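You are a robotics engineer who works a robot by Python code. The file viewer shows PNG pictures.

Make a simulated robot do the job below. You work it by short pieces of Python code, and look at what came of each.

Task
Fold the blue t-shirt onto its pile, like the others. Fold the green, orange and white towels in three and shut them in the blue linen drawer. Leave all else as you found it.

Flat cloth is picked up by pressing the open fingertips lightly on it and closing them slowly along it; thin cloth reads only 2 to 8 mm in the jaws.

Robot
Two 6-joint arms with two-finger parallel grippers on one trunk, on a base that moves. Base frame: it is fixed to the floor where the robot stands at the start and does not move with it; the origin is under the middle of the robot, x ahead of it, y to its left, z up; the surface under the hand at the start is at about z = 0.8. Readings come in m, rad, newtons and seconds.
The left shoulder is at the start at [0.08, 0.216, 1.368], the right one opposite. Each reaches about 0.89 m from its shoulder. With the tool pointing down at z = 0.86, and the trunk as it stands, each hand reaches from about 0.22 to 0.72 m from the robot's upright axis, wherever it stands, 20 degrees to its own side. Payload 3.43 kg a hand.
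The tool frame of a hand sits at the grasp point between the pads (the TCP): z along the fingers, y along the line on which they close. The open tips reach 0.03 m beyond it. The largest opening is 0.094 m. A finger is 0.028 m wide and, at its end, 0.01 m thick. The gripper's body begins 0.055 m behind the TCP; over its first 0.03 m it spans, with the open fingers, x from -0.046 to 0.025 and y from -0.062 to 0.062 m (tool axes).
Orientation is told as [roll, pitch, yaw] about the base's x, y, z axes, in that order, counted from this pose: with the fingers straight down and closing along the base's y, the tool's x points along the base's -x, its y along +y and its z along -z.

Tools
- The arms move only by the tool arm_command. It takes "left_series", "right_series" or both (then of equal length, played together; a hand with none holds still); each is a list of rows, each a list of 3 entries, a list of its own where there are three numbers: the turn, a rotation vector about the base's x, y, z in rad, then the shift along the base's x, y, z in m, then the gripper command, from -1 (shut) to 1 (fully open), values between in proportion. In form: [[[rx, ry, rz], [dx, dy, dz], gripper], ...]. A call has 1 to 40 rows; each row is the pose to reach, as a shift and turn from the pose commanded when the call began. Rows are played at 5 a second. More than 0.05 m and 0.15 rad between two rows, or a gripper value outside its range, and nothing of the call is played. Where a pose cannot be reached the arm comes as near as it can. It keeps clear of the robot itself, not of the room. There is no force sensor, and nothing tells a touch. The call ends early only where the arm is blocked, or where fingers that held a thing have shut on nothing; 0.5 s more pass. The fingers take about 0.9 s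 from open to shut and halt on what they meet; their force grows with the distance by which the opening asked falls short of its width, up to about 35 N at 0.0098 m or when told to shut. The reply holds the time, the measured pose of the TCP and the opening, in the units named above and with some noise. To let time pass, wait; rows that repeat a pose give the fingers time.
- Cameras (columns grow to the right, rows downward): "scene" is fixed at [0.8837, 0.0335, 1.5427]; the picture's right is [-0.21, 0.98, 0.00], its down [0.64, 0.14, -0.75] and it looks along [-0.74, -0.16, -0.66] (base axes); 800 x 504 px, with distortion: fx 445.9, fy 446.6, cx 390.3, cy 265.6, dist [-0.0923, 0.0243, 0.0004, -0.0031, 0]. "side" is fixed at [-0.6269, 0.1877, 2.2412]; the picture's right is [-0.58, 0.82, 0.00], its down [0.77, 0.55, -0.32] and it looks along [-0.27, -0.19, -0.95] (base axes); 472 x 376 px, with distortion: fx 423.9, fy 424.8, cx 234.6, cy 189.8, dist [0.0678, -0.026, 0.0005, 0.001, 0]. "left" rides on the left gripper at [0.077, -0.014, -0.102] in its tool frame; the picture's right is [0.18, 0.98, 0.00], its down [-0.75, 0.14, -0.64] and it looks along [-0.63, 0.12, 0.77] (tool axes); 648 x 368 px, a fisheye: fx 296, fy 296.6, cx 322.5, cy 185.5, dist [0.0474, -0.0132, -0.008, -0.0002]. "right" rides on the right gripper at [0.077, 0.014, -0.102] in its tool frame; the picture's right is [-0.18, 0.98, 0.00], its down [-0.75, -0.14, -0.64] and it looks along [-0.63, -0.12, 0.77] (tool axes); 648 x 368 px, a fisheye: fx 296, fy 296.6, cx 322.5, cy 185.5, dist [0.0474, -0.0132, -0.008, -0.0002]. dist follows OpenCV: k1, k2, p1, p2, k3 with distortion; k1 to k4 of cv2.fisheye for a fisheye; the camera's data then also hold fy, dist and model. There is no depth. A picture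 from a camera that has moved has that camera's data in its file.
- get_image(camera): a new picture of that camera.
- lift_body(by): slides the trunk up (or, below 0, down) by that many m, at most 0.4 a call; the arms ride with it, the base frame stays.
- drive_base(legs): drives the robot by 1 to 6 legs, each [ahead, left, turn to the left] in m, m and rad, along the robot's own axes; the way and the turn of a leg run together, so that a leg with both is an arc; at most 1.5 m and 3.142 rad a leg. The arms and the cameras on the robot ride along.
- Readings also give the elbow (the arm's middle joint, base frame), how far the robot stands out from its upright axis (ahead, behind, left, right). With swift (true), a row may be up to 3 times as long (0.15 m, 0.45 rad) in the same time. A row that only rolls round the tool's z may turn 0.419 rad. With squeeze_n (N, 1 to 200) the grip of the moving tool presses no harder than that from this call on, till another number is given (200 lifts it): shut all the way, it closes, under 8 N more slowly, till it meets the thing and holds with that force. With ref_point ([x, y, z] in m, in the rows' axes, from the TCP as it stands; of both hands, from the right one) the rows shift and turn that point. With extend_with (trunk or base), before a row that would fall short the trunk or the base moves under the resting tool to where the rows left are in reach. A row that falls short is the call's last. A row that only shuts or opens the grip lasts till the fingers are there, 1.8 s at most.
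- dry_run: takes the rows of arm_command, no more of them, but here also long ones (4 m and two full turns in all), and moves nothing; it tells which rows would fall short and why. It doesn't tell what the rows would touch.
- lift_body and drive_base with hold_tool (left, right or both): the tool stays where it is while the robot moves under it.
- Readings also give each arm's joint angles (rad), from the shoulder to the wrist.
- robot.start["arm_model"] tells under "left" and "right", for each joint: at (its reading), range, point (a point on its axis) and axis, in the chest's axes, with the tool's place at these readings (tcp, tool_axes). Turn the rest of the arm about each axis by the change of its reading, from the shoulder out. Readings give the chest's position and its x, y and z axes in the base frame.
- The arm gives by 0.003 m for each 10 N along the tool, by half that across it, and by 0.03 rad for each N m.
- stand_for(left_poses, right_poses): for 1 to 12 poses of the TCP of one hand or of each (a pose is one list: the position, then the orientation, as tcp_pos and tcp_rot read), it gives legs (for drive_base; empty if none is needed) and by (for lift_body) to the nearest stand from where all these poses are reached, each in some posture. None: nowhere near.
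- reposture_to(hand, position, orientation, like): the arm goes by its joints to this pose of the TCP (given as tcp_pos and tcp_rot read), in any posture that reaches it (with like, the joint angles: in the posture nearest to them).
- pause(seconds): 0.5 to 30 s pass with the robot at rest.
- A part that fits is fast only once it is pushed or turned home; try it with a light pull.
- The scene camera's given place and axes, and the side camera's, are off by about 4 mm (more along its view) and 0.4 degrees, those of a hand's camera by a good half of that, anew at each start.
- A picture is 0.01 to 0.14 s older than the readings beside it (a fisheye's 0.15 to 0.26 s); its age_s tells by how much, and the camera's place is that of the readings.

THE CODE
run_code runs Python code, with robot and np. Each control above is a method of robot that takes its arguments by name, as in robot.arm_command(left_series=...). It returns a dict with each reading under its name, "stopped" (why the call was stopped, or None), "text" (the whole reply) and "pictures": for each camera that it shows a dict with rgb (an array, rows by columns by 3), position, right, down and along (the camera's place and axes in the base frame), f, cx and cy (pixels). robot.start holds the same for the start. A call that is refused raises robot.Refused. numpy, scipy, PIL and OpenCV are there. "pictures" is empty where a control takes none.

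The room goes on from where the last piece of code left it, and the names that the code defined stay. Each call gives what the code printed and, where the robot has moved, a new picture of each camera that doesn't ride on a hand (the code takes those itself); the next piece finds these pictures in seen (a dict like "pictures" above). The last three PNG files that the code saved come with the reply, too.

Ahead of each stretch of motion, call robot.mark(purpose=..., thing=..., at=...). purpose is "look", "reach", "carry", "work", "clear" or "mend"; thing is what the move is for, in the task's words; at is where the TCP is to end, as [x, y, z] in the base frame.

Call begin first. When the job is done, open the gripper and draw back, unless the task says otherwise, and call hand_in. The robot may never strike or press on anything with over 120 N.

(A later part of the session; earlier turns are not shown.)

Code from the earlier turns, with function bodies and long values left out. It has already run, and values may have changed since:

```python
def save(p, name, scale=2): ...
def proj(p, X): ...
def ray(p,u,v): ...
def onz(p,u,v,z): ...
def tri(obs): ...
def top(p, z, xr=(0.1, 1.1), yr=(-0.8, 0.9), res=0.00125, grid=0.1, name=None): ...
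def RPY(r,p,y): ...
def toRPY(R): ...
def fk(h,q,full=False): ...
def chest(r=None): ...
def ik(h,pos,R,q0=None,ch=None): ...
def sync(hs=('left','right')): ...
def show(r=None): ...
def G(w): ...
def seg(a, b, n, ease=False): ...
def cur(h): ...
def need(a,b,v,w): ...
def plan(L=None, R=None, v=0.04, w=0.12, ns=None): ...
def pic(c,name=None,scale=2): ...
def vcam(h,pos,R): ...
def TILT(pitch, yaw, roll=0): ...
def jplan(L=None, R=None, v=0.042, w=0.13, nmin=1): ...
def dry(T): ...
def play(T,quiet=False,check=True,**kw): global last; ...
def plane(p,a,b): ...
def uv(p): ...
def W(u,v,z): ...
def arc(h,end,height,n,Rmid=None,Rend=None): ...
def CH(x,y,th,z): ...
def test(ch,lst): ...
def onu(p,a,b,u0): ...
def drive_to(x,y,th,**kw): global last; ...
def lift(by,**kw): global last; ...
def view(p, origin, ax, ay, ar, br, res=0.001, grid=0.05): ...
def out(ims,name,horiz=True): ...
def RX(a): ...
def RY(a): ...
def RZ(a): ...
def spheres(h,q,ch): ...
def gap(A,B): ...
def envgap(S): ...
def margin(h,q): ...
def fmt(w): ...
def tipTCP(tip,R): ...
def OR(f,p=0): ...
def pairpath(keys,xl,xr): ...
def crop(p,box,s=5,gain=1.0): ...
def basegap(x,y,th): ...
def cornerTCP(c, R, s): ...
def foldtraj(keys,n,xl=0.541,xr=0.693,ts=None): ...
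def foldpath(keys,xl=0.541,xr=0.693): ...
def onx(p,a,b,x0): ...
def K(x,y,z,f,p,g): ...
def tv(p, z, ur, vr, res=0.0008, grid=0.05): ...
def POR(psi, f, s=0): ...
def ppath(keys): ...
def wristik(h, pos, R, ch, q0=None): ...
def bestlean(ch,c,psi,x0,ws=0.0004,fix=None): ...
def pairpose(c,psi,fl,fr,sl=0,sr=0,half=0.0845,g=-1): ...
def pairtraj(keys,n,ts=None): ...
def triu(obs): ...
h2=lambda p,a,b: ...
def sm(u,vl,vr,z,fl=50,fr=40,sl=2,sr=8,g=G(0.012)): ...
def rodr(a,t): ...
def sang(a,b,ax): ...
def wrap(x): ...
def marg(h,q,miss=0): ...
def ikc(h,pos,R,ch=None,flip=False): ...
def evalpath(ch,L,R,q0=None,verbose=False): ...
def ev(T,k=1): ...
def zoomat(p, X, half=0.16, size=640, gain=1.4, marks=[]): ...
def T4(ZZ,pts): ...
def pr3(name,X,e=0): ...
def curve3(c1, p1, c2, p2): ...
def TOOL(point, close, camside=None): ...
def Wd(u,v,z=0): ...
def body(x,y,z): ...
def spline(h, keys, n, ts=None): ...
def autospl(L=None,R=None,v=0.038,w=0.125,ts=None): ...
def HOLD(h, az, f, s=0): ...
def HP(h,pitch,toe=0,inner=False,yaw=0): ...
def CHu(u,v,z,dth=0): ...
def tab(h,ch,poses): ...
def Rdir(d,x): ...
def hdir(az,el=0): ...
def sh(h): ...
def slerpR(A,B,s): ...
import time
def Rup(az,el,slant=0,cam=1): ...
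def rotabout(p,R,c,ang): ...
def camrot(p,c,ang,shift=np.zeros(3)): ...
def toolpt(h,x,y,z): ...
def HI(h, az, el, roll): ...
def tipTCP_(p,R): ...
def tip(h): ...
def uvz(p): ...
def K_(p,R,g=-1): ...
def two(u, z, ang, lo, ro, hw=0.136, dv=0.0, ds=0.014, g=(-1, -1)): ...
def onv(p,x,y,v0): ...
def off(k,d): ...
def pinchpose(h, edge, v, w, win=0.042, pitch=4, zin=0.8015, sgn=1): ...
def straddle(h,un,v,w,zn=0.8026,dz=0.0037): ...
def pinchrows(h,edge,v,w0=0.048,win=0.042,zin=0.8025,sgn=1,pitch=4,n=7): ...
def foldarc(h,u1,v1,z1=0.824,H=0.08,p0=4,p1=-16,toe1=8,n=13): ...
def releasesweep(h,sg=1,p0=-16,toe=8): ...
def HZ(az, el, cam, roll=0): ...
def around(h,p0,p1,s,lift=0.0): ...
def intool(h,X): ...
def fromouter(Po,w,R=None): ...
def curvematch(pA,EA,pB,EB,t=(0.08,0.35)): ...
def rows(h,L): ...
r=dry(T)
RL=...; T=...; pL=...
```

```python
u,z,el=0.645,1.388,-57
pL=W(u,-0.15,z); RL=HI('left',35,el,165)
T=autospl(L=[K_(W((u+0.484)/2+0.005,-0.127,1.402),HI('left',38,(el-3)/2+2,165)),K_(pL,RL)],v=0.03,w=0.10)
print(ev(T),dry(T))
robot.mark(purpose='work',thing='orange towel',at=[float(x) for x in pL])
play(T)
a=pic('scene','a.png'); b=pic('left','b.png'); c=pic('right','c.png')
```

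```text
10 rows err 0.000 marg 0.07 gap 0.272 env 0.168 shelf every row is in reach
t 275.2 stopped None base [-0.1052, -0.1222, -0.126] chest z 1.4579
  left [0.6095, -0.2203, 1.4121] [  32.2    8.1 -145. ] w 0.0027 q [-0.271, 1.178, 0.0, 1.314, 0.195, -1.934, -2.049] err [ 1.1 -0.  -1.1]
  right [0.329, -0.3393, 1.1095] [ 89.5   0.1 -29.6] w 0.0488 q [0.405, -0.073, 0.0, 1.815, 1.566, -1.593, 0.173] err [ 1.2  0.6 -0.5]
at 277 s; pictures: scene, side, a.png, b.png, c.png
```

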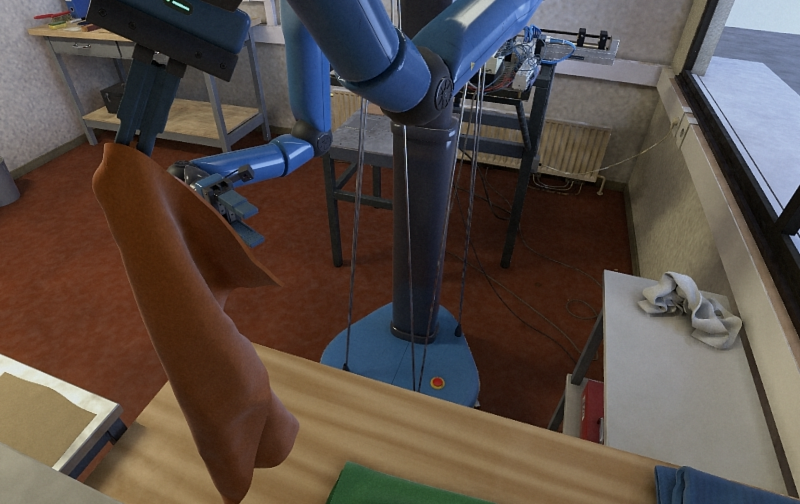

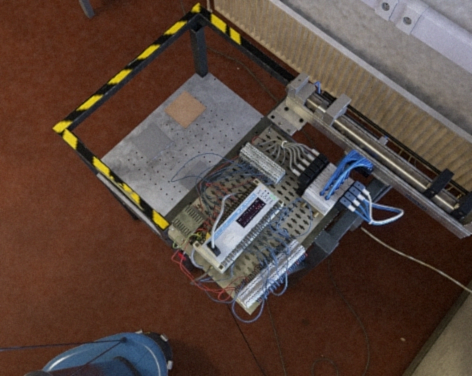

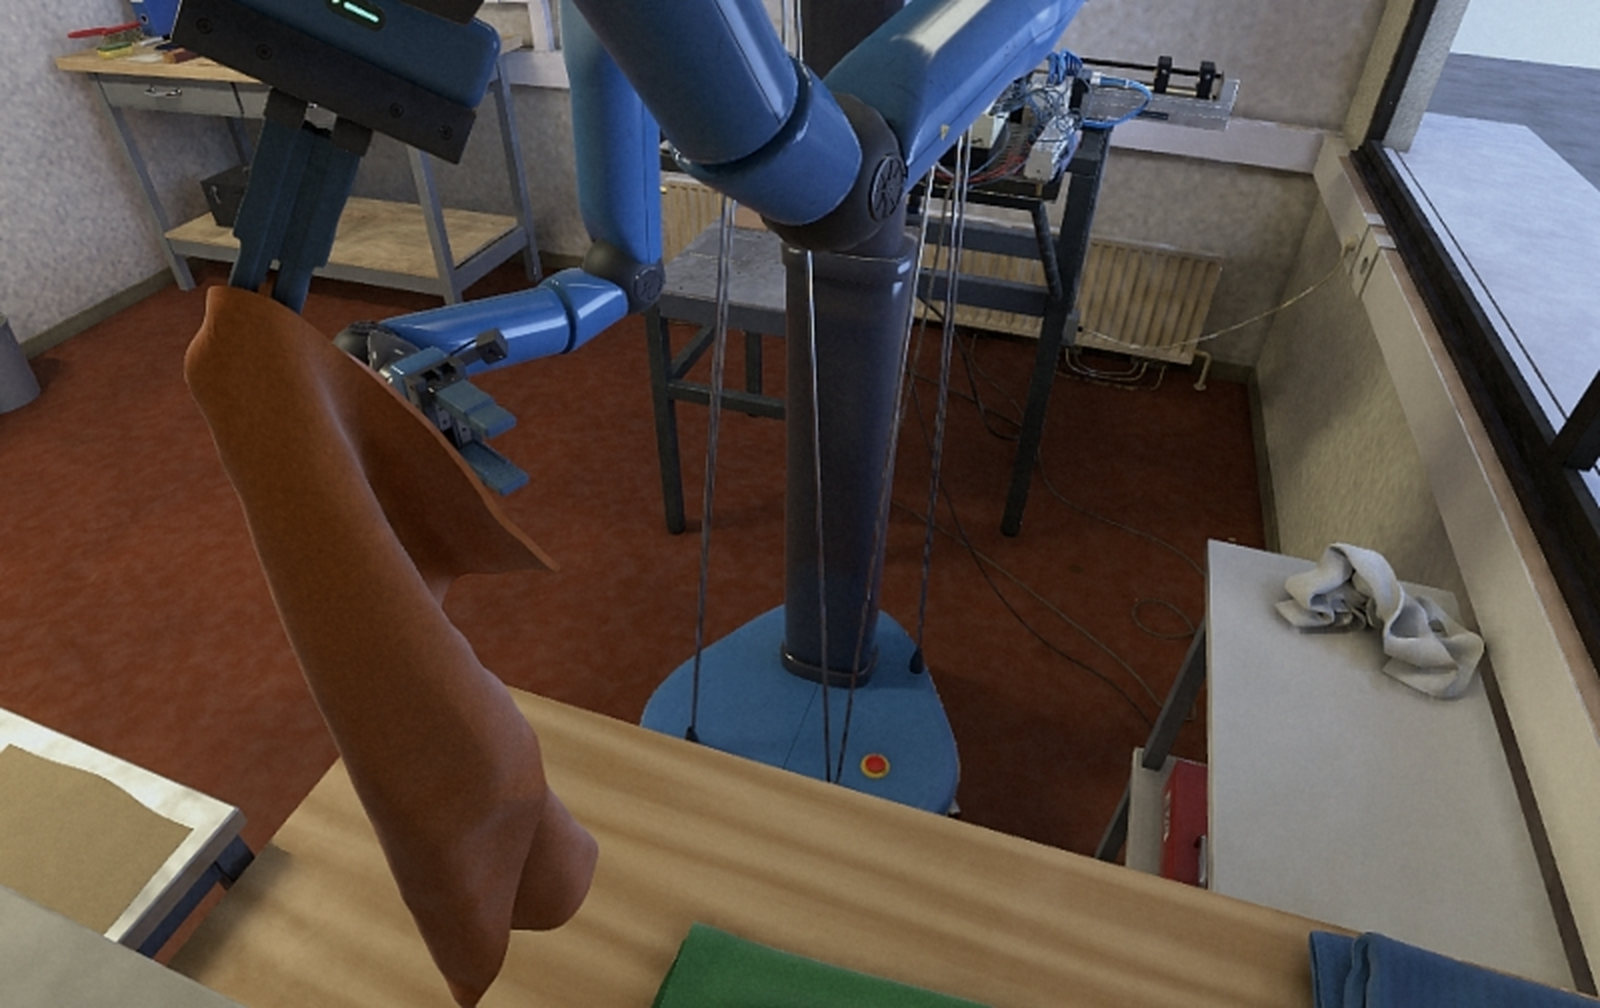

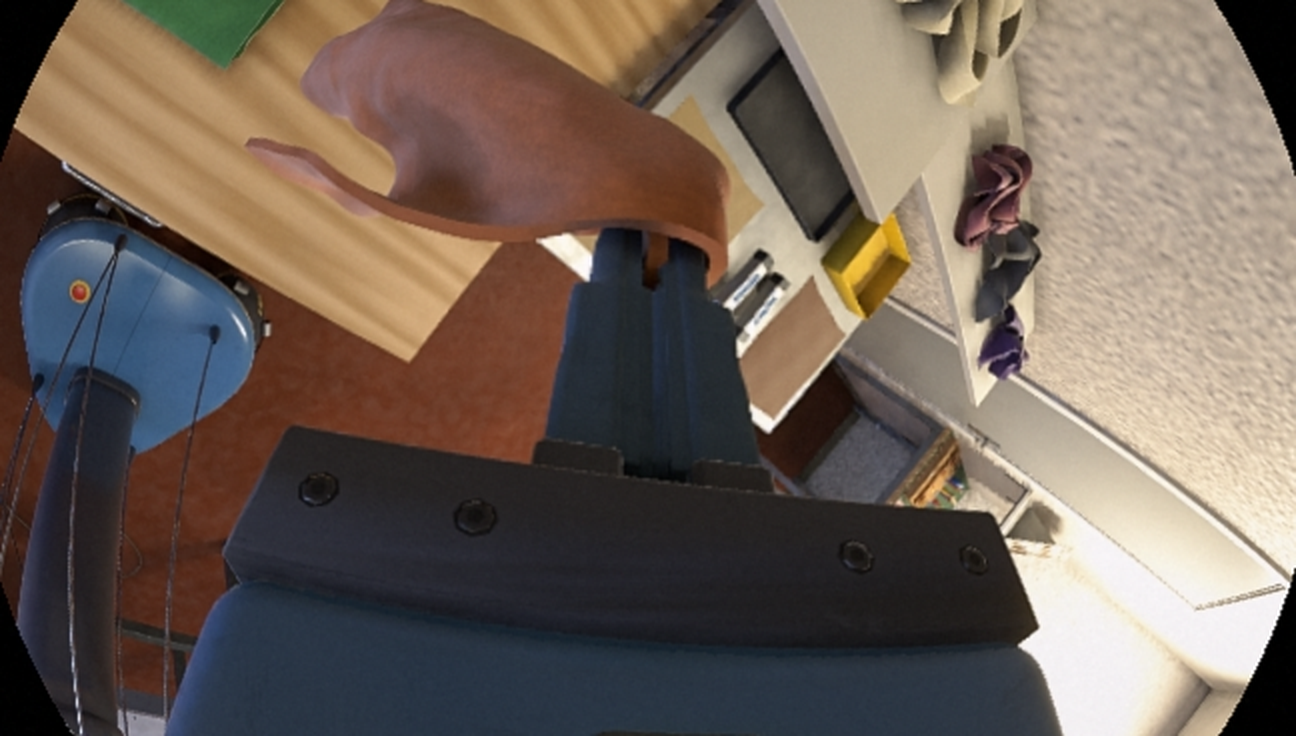

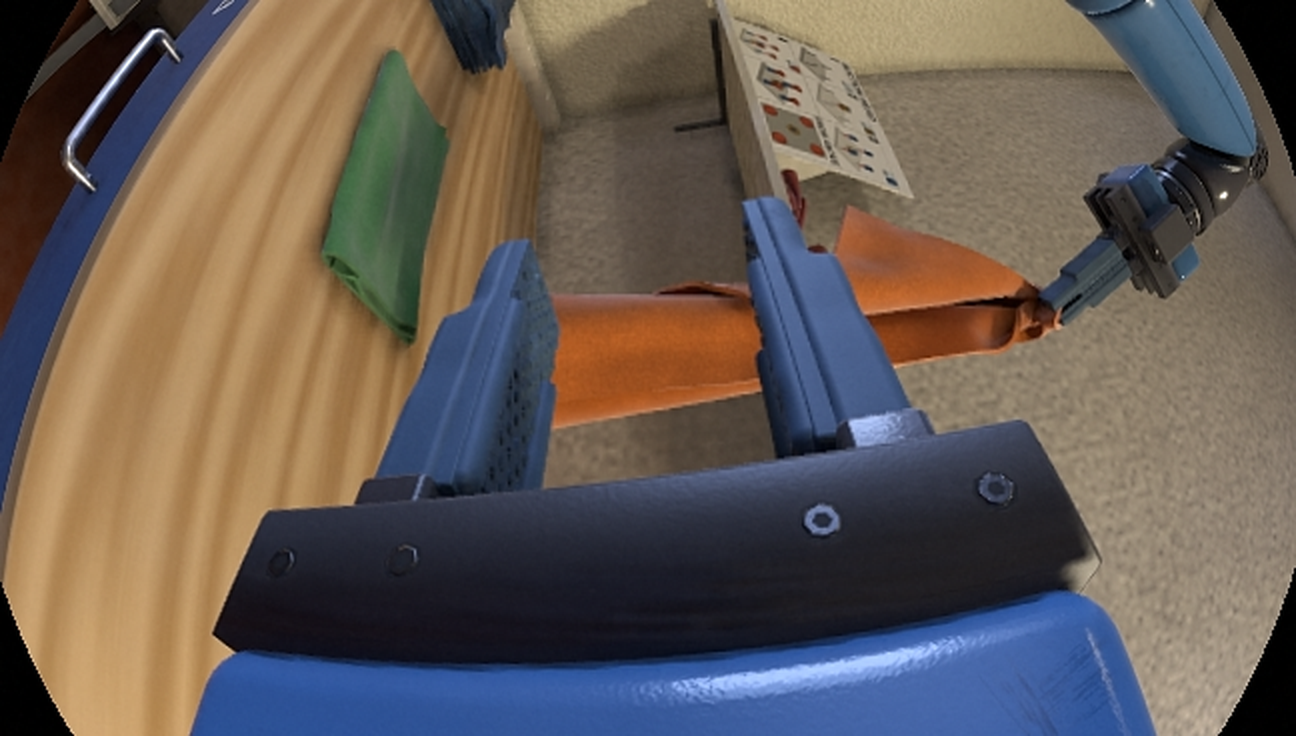

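```python
a2=pic('scene'); b2=pic('left'); c2=pic('right')
tl=tip('left'); print(uvz(tl))
out([zoomat(a2,tl,0.05,640,1.8)['show'],zoomat(c2,tl,0.05,640,1.4)['show']],'a.png')
out([zoomat(b2,tl,0.05,800,1.4)['show']],'b.png')
print(triu([(a,278,285),(b,123.5,72),(c,424,103)]))
print(np.abs(a2['rgb'].astype(int)-a['rgb'].astype(int)).mean())
from PIL import Image
Image.fromarray(a2['rgb']).resize((1600,1008)).save('c.png')
```

```text
[ 0.645 -0.15   1.388]
(array([ 0.5945, -0.0686,  1.2343]), array([ 3.2, -5.3,  1.9, -2.9, -1.8,  2. ]))
2.4221916335978837
at 280 s; pictures: a.png, b.png, c.png
```

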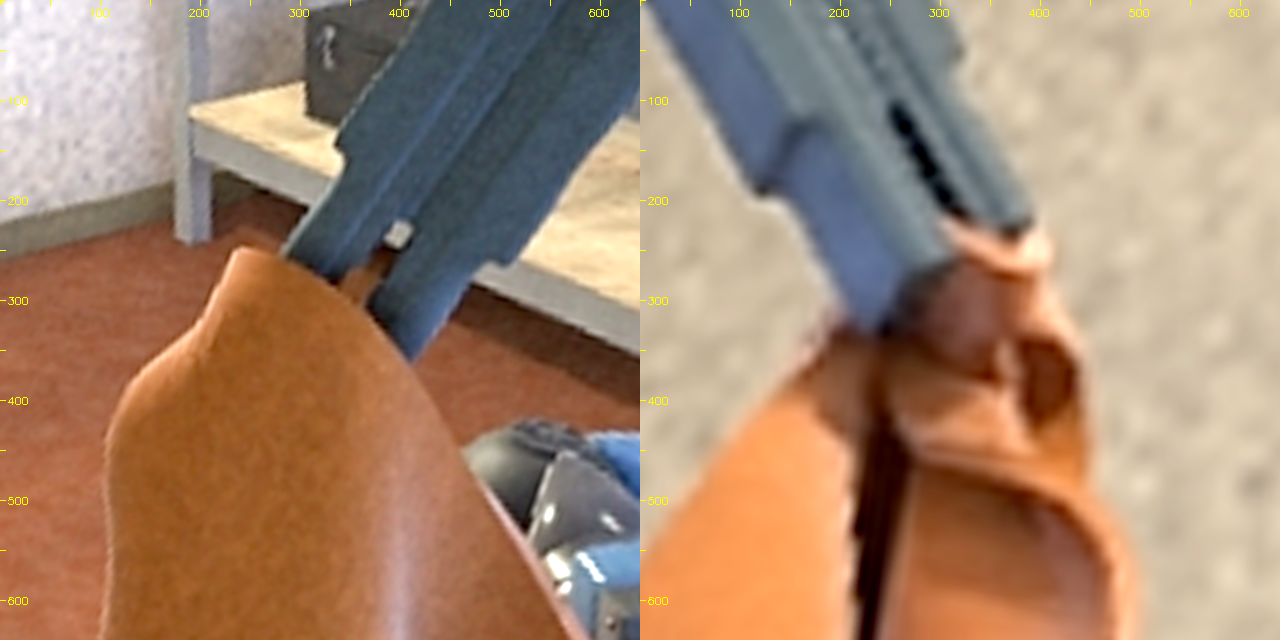

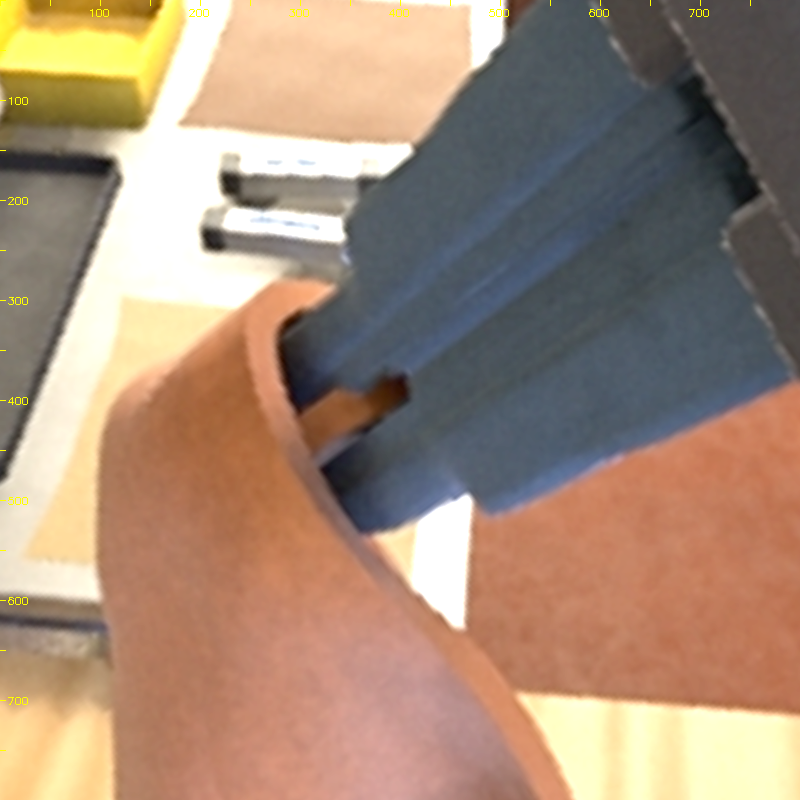

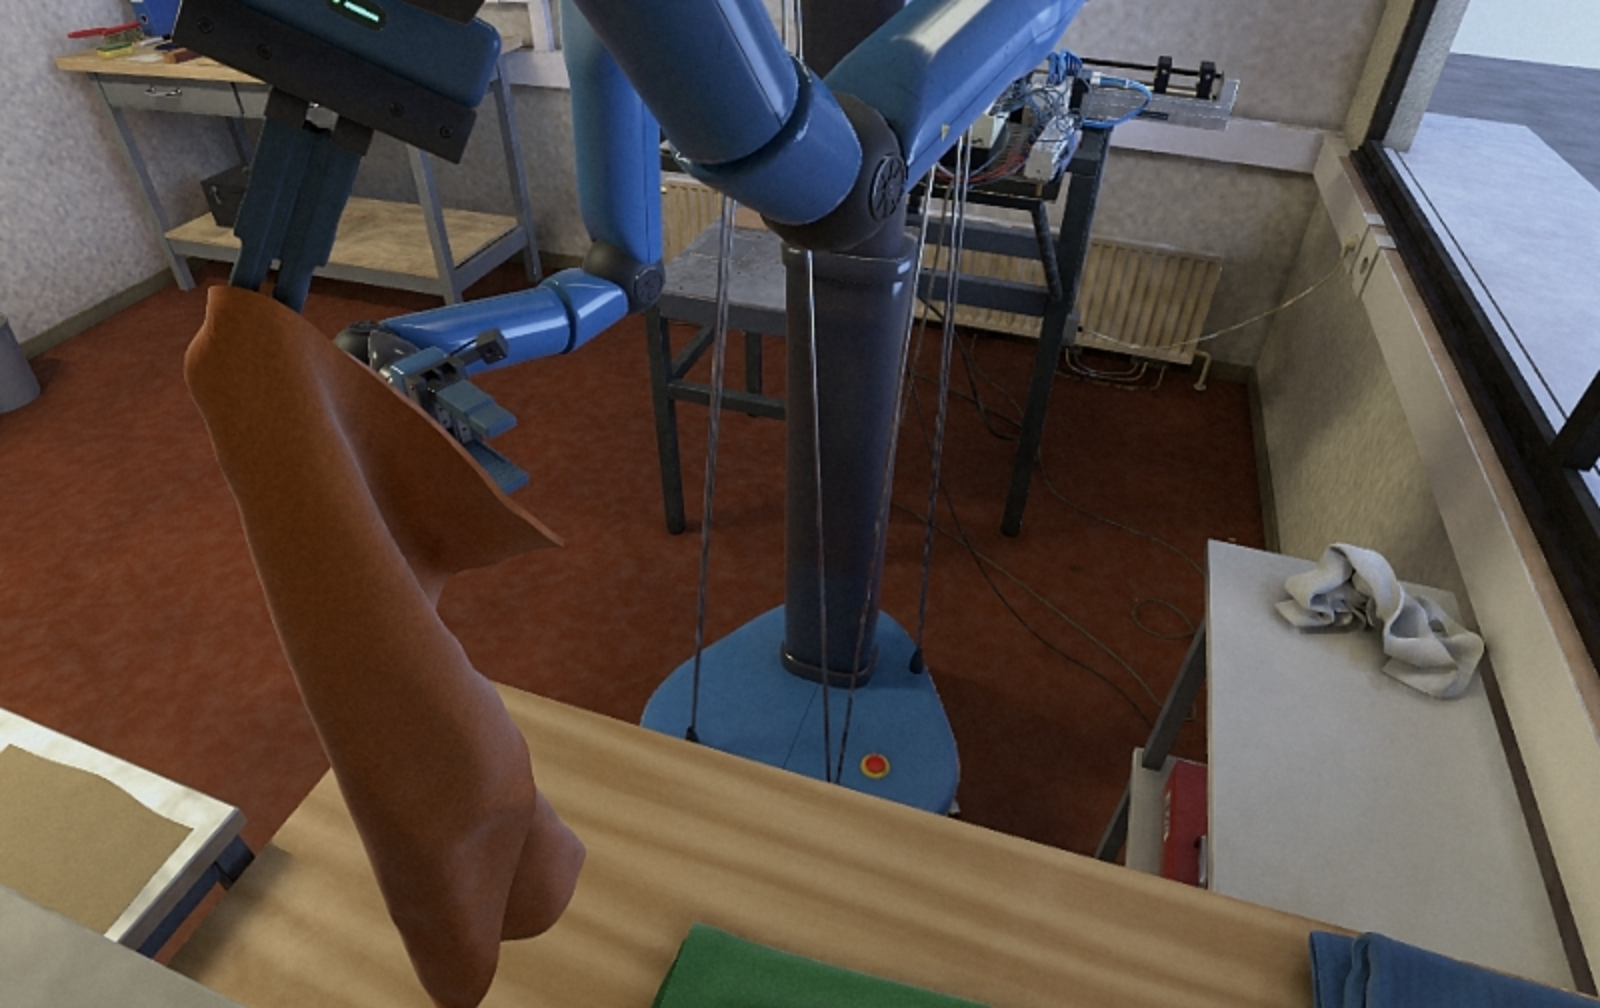

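```python
vc=-0.225
for cz in (1.458,):
    ch=CHu(0.14,-0.14,cz)
    poses=[]
    for (u,z,az,el) in [(0.33,1.16,50,-12),(0.5,1.13,60,-12),(0.645,1.09,60,-15),(0.77,0.99,60,-15),(0.77,0.99,75,-15),(0.715,0.925,70,-30),(0.6,0.826,60,-45),(0.6,0.826,82,-45),(0.6,0.826,82,-30)]:
        poses.append(('%.2f %.2f az%d el%d'%(u,z,az,el),W(u,vc+0.128,z),HI('left',az,el,90)))
    tab('left',ch,poses)
ch=CHu(-0.09,-0.135,1.458)
tab('left',ch,[('hang',W(0.33,vc+0.128,1.16),HI('left',50,-12,90)),('a',W(0.645,-0.15,1.388),HI('left',20,-55,265)),('b',W(0.62,-0.15,1.39),HI('left',15,-50,265))])
tab('right',ch,[('pre',W(0.44,-0.25,1.13),HI('right',30,30,90)),('gr',W(0.56,-0.19,1.24),HI('right',30,30,90))])
```

```text
0.33 1.16 az50 el-12 [-2.34 -1.03  0.    2.6  -1.36 -1.47 -1.59] miss 0.000 marg -1.37 env 0.347 table | flip [1.78 1.47 1.55] -1.37
  0.50 1.13 az60 el-12 [ 0.01 -0.48  0.    2.33  1.2  -1.15  1.99] miss 0.000 marg 0.23 env 0.295 table | flip [-1.95  1.15 -1.15] 0.23
  0.65 1.09 az60 el-15 [-0.   -0.07  0.    1.91  1.14 -1.16  2.  ] miss 0.000 marg 0.65 env 0.186 shelf | flip [-2.    1.16 -1.14] 0.65
  0.77 0.99 az60 el-15 [-0.    0.3   0.    1.14  1.35 -1.03  1.57] miss 0.000 marg 0.79 env 0.121 shelf | flip [-1.8   1.03 -1.57] 0.79
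  0.77 0.99 az75 el-15 [ 0.04  0.48  0.    0.86  1.36 -1.3   1.39] miss 0.000 marg 0.51 env 0.110 shelf | flip [-1.78  1.3  -1.75] 0.51
  0.71 0.93 az70 el-30 [-0.01  0.26  0.    1.15  1.07 -1.17  1.6 ] miss 0.000 marg 0.80 env 0.118 table | flip [-2.07  1.17 -1.54] 0.79
  0.60 0.83 az60 el-45 [-0.15 -0.06  0.    1.35  0.78 -0.9   1.87] miss 0.000 marg 0.82 env 0.040 table | flip [-2.36  0.9  -1.27] 0.50
  0.60 0.83 az82 el-45 [-0.08  0.09  0.    1.18  0.83 -1.21  1.5 ] miss 0.000 marg 0.80 env 0.040 table | flip [-2.31  1.21 -1.64] 0.55
  0.60 0.83 az82 el-30 [ 0.01  0.14  0.    0.96  1.14 -1.24  1.21] miss 0.000 marg 0.61 env 0.019 table | flip [-2.    1.24 -1.93] 0.61
  hang     [-0.11 -0.36  0.    2.35  0.95 -0.98  2.28] miss 0.000 marg 0.21 env 0.347 table | flip [-2.19  0.98 -0.86] 0.21
  a        [-0.34  1.13  0.    1.31  0.01 -1.83 -0.1 ] miss 0.000 marg 0.18 env 0.178 shelf | flip [-3.13  1.83  3.05] -0.27
  b        [-0.37  1.04  0.    1.51 -0.07 -1.85 -0.02] miss 0.000 marg 0.16 env 0.213 shelf | flip [3.07 1.85 3.12] -0.21
  pre      [-0.04 -0.15  0.    1.62  2.53 -0.77  0.73] miss 0.000 marg 0.34 env 0.209 table | flip [-0.62  0.77 -2.42] 0.59
  gr       [-0.17  0.19  0.    1.59  2.4  -0.46  0.87] miss 0.000 marg 0.47 env 0.277 shelf | flip [-0.75  0.46 -2.27] 0.73
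at 280 s; pictures: none, as the robot has not moved
```

```python
pL=W(0.645,-0.15,1.39)
KL=[K_(pL,HI('left',35-10*s,-57+1*s,165+120*s)) for s in (0.25,0.5,0.75,1.0)]
g50=G(0.05)
pR=W(0.455,-0.30,1.14)
KR=[K_(tip('right')+(pR-tip('right'))*s,HI('right',68-23*s,30*s,90*s),g50) for s in (0.25,0.5,0.75,1.0)]
T=autospl(L=KL,R=KR,v=0.03,w=0.135)
print(ev(T),dry(T))
robot.mark(purpose='reach',thing='orange towel',at=[float(x) for x in pR])
play(T)
a=pic('scene','a.png'); b=pic('left','b.png'); c=pic('right','c.png')
```

```text
17 rows err 0.000 marg 0.07 gap 0.294 env 0.172 shelf every row is in reach
t 286.5 stopped None base [-0.1052, -0.1222, -0.126] chest z 1.4579
  left [0.6074, -0.2222, 1.4139] [-10.  -32.6 -14.2] w 0.0027 q [-0.309, 1.162, 0.0, 1.354, 0.073, -1.929, 0.188] err [ 1.1  0.1 -1. ]
  right [0.3935, -0.3711, 1.1243] [179.9  60.1  37.7] w 0.0488 q [0.271, -0.035, 0.0, 1.494, 2.192, -1.199, 1.199] err [ 1.2  0.5 -0.7]
at 289 s; pictures: scene, side, a.png, b.png, c.png
```

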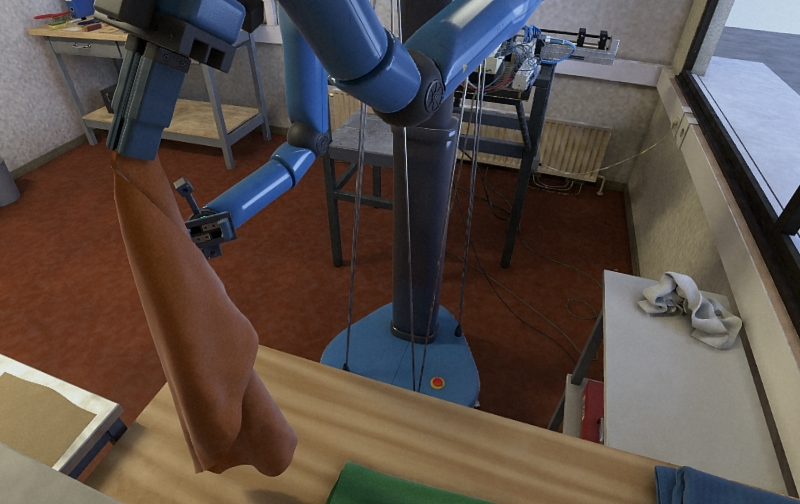

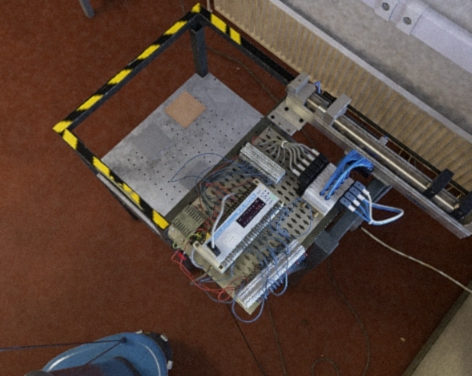

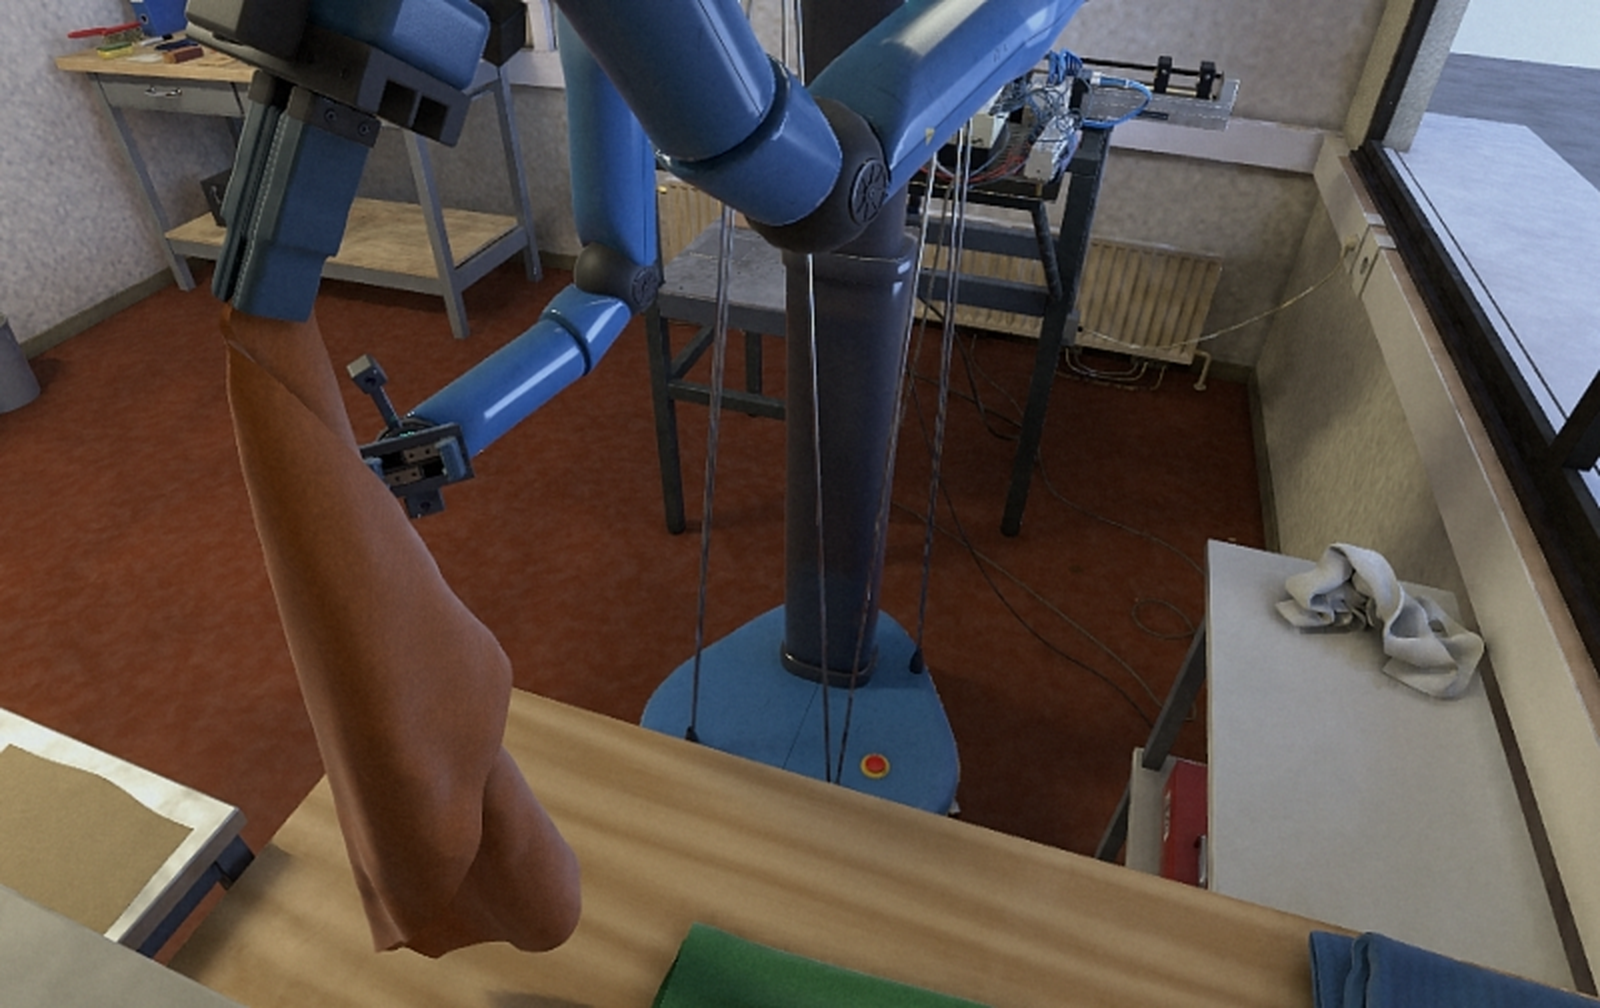

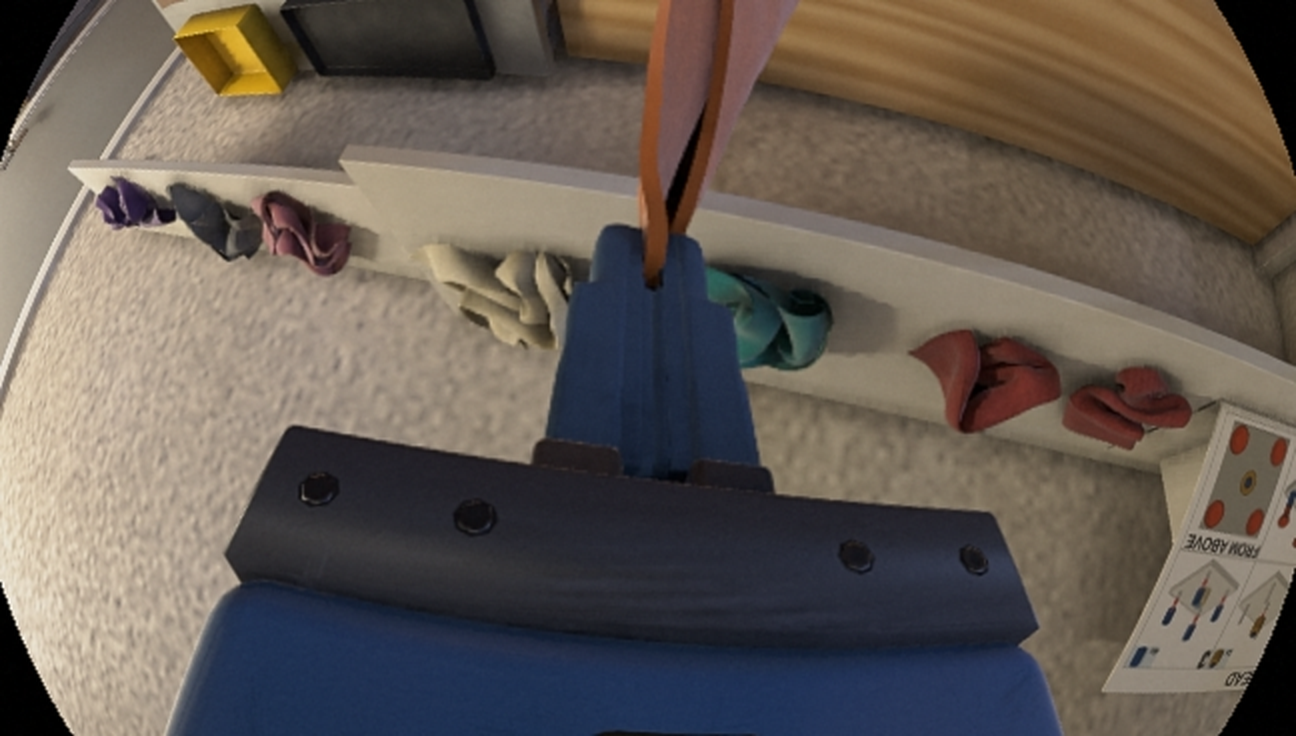

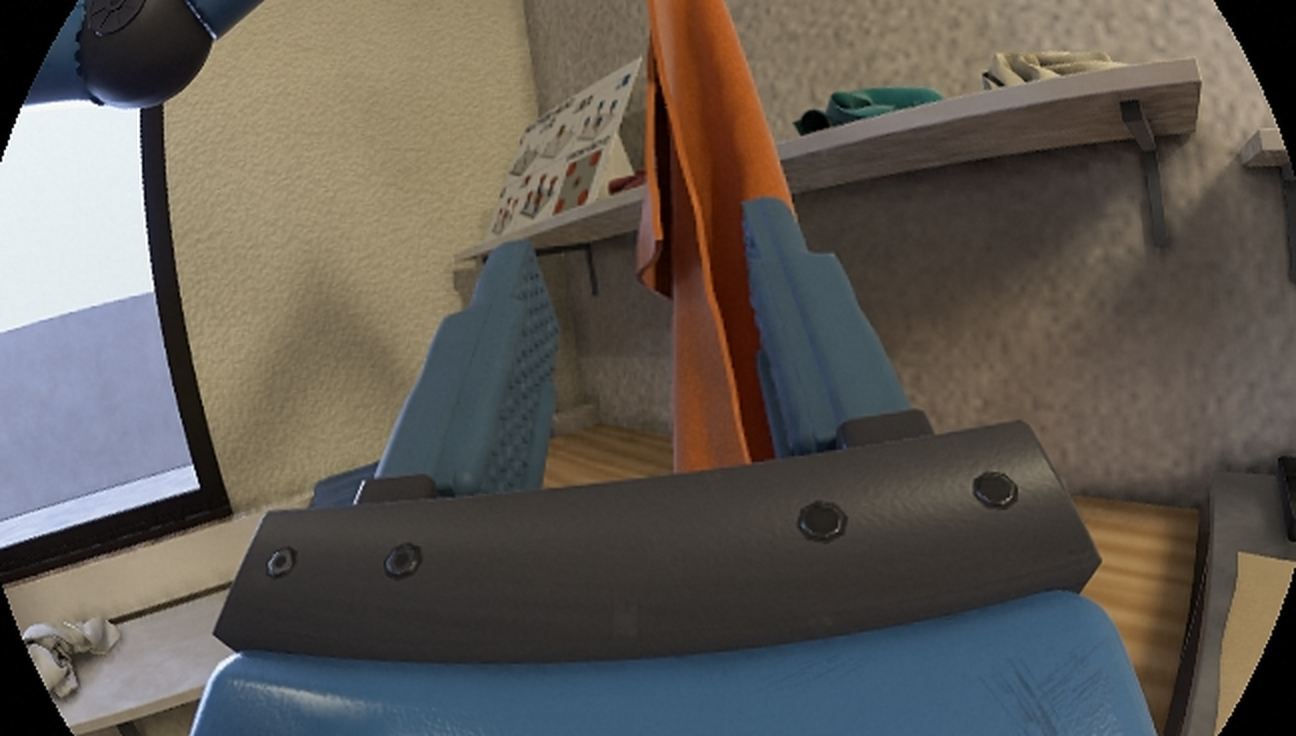

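```python
show()
a=pic('scene'); b=pic('left'); c=pic('right')
X=W(0.63,-0.12,1.13)
out([zoomat(a,X,0.20,800,1.8)['show'],zoomat(c,X,0.20,800,1.4)['show']],'a.png')
Image.fromarray(a['rgb']).resize((1600,1008),Image.BICUBIC).save('b.png')
Image.fromarray(c['rgb']).resize((1296,736),Image.BICUBIC).save('c.png')
```

```text
t 286.5 stopped None base [-0.1052, -0.1222, -0.126] chest z 1.4579
  left [0.6074, -0.2222, 1.4139] [-10.  -32.6 -14.2] w 0.0027 q [-0.309, 1.162, 0.0, 1.354, 0.073, -1.929, 0.188] err [ 1.1  0.1 -1. ]
  right [0.3935, -0.3711, 1.1243] [179.9  60.1  37.7] w 0.0488 q [0.271, -0.035, 0.0, 1.494, 2.192, -1.199, 1.199] err [ 1.2  0.5 -0.7]
at 292 s; pictures: a.png, b.png, c.png
```

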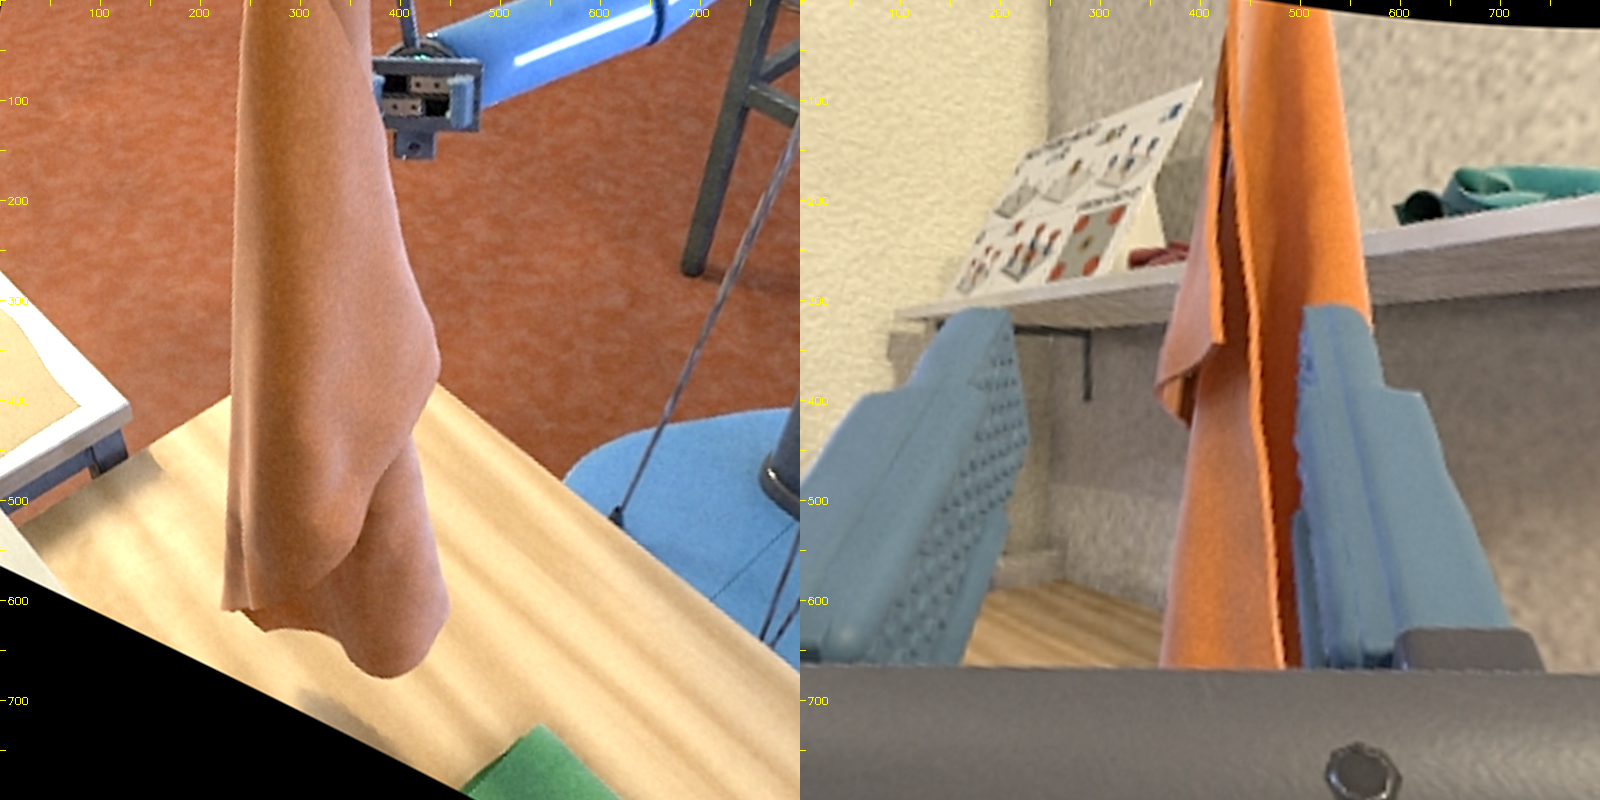

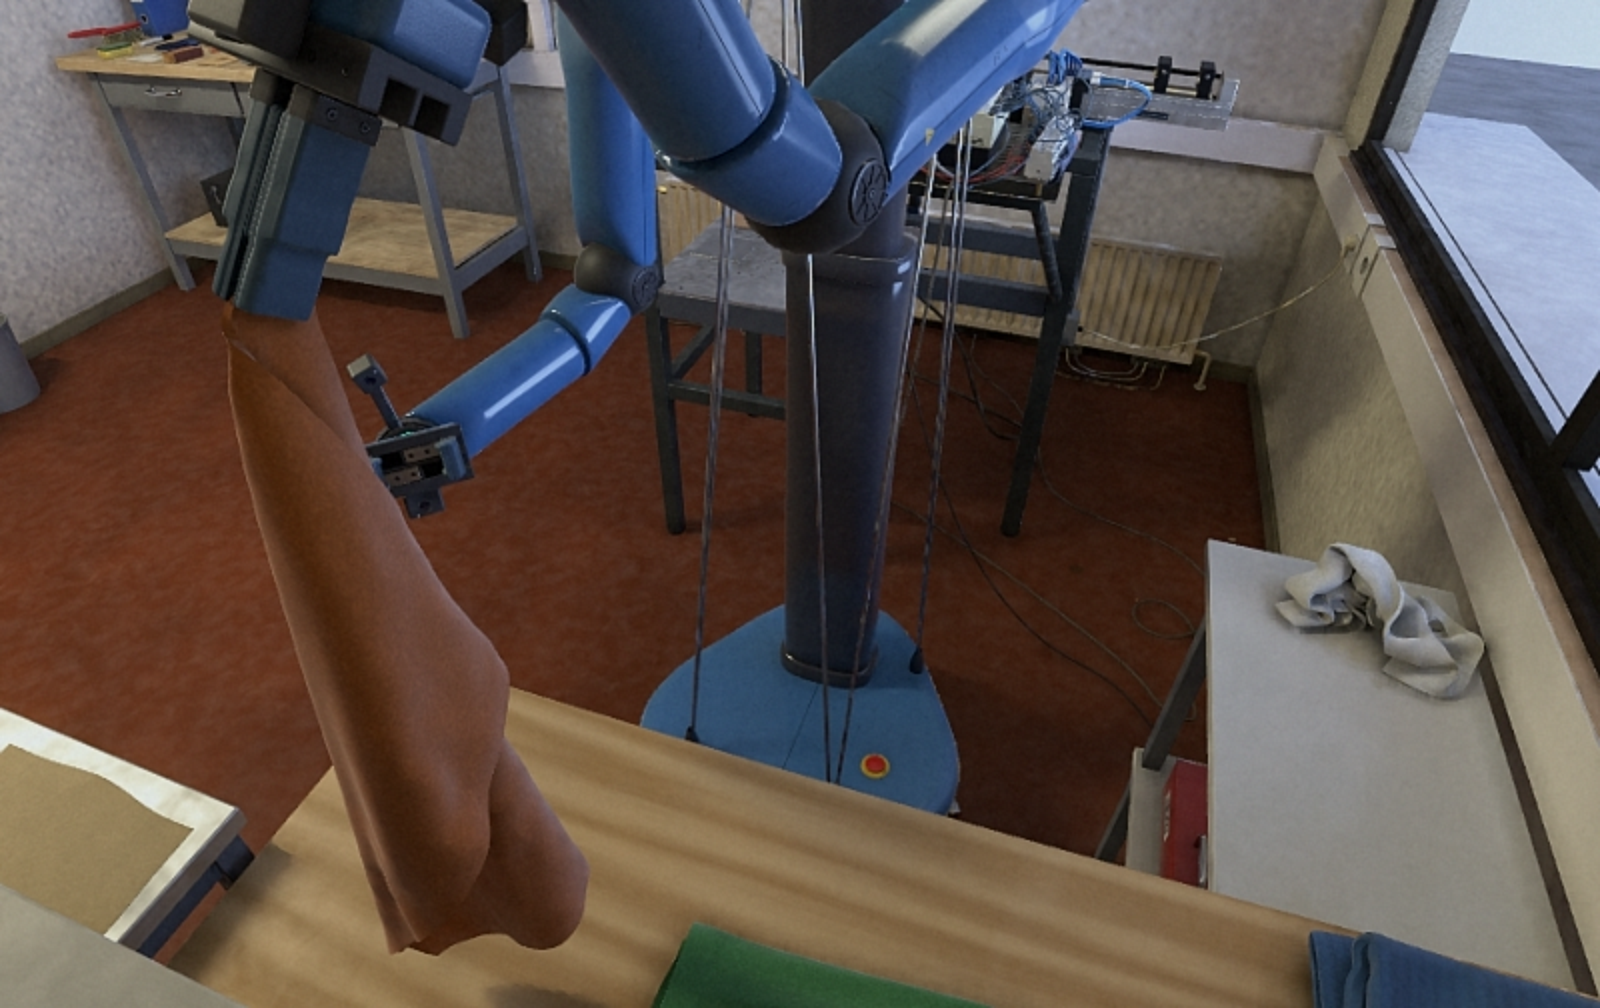

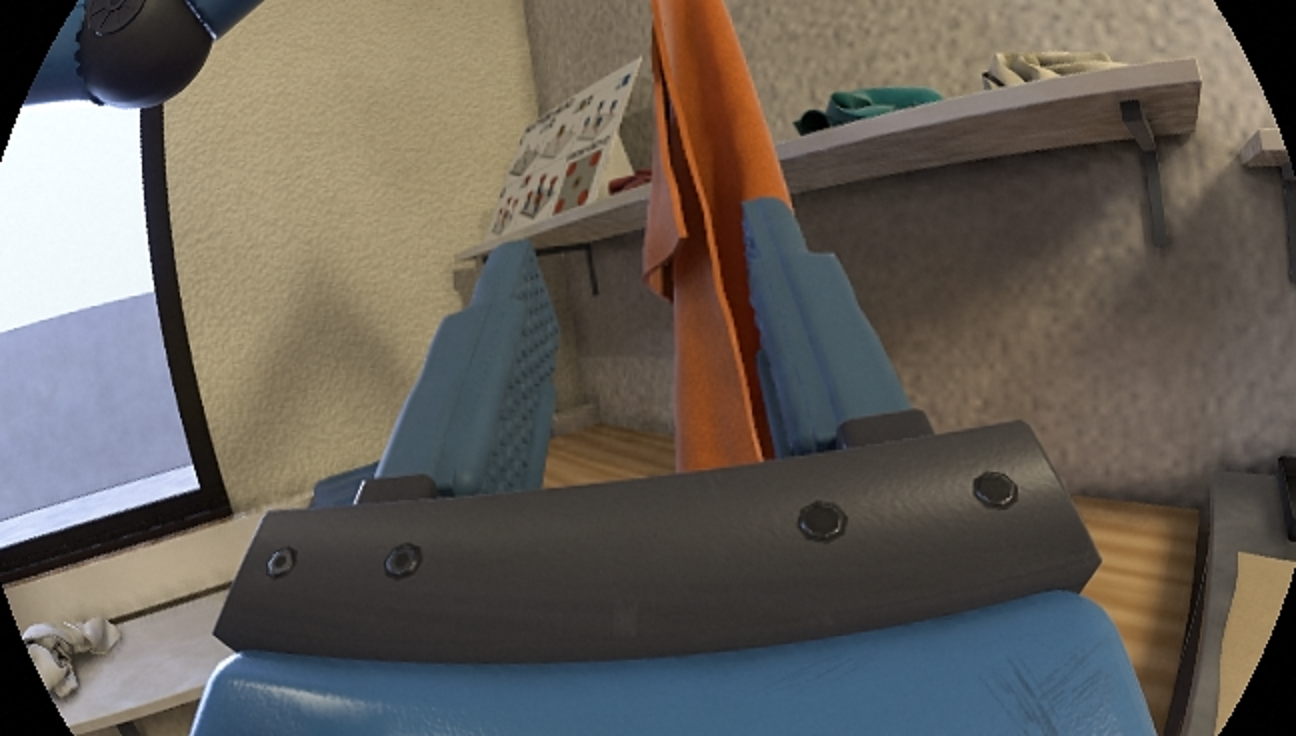

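```python
def rayp(p,x,y):
    r=ray(p,x,y)
    return np.array(p['position']), (np.array(r[1]) if isinstance(r,tuple) else np.array(r))
o,d=rayp(c,342,118.5); d=d/np.linalg.norm(d)
print(uvz(o),d)
pts=[o+d*t for t in (0.24,0.26,0.28,0.30,0.32,0.34)]
for P in pts: print(uvz(P), round(float(np.linalg.norm(P-tip('left'))),3), np.round(proj(a,P),1))
o2,d2=rayp(c,322,139); d2/=np.linalg.norm(d2)
pts2=[o2+d2*t for t in (0.28,0.30,0.32,0.34,0.36)]
for P in pts2: print('fold',uvz(P), np.round(proj(a,P),1))
X=pts[3]
za=zoomat(a,X,0.09,800,2.0,marks=pts+pts2); zc=zoomat(c,X,0.07,800,1.5)
out([za['show'],zc['show']],'a.png')
```

```text
[ 0.358 -0.419  1.139] [0.77702388 0.62772066 0.04691126]
[ 0.524 -0.246  1.15 ] 0.285 [204.  262.5]
[ 0.538 -0.231  1.151] 0.274 [206.3 270.6]
[ 0.551 -0.217  1.152] 0.264 [208.7 279.1]
[ 0.565 -0.202  1.153] 0.255 [211.3 288.1]
[ 0.579 -0.188  1.154] 0.248 [214.  297.5]
[ 0.593 -0.173  1.155] 0.242 [216.8 307.4]
fold [ 0.535 -0.202  1.136] [228.  282.8]
fold [ 0.548 -0.187  1.136] [232.3 291.8]
fold [ 0.561 -0.171  1.136] [236.8 301.2]
fold [ 0.573 -0.156  1.136] [241.6 311.1]
fold [ 0.586 -0.14   1.135] [246.6 321.5]
at 292 s; pictures: a.png
```

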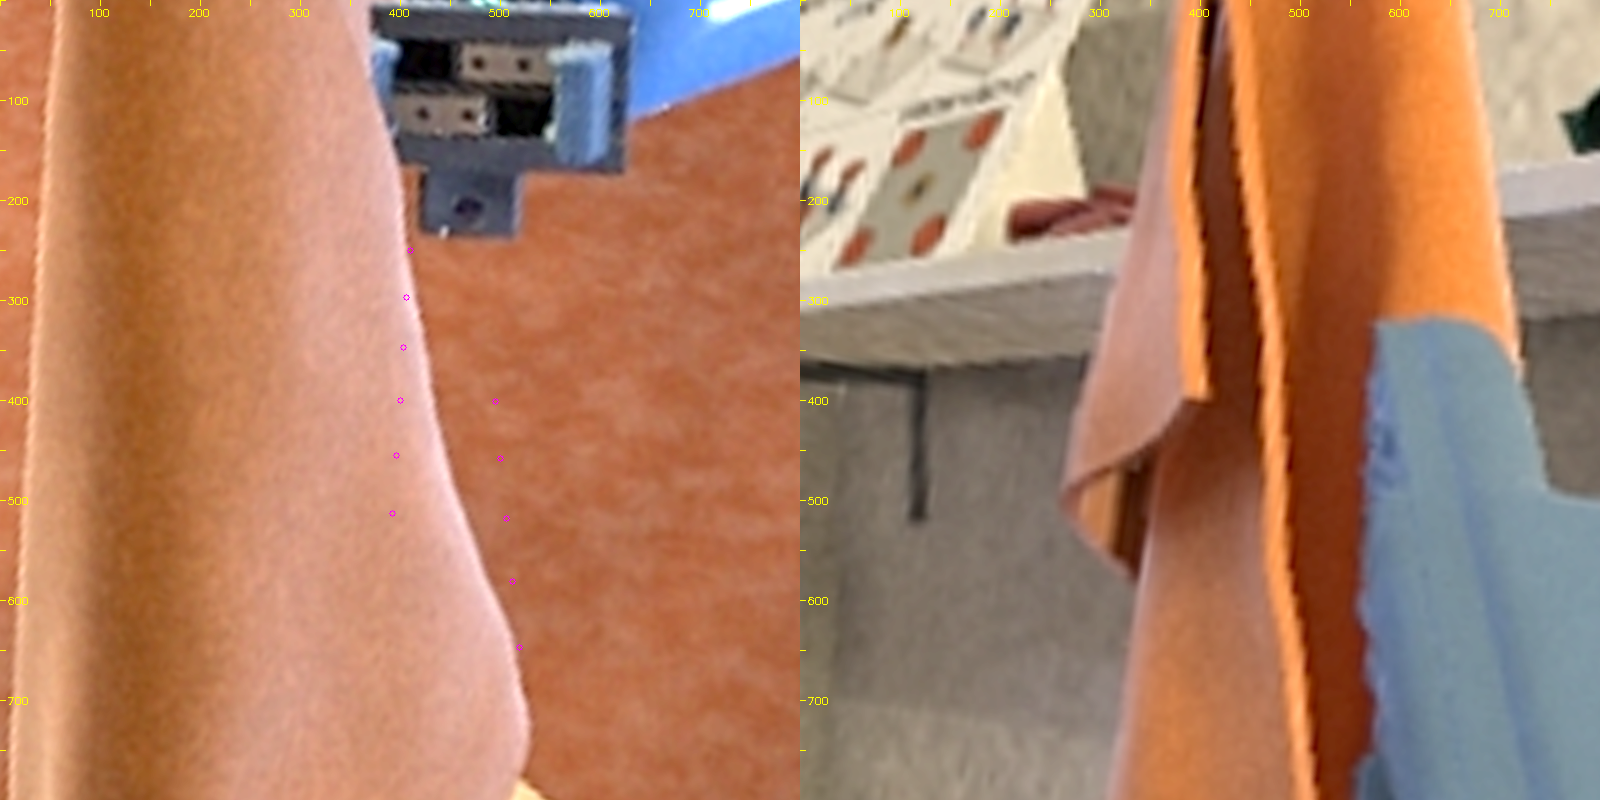

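```python
cs=[]
for i in range(3):
    cs.append(pic('right')); time.sleep(0.35)
out([zoomat(p,X,0.05,520,1.5)['show'] for p in cs],'a.png')
b=pic('left','b.png')
```

```text
at 296 s; pictures: a.png, b.png
```

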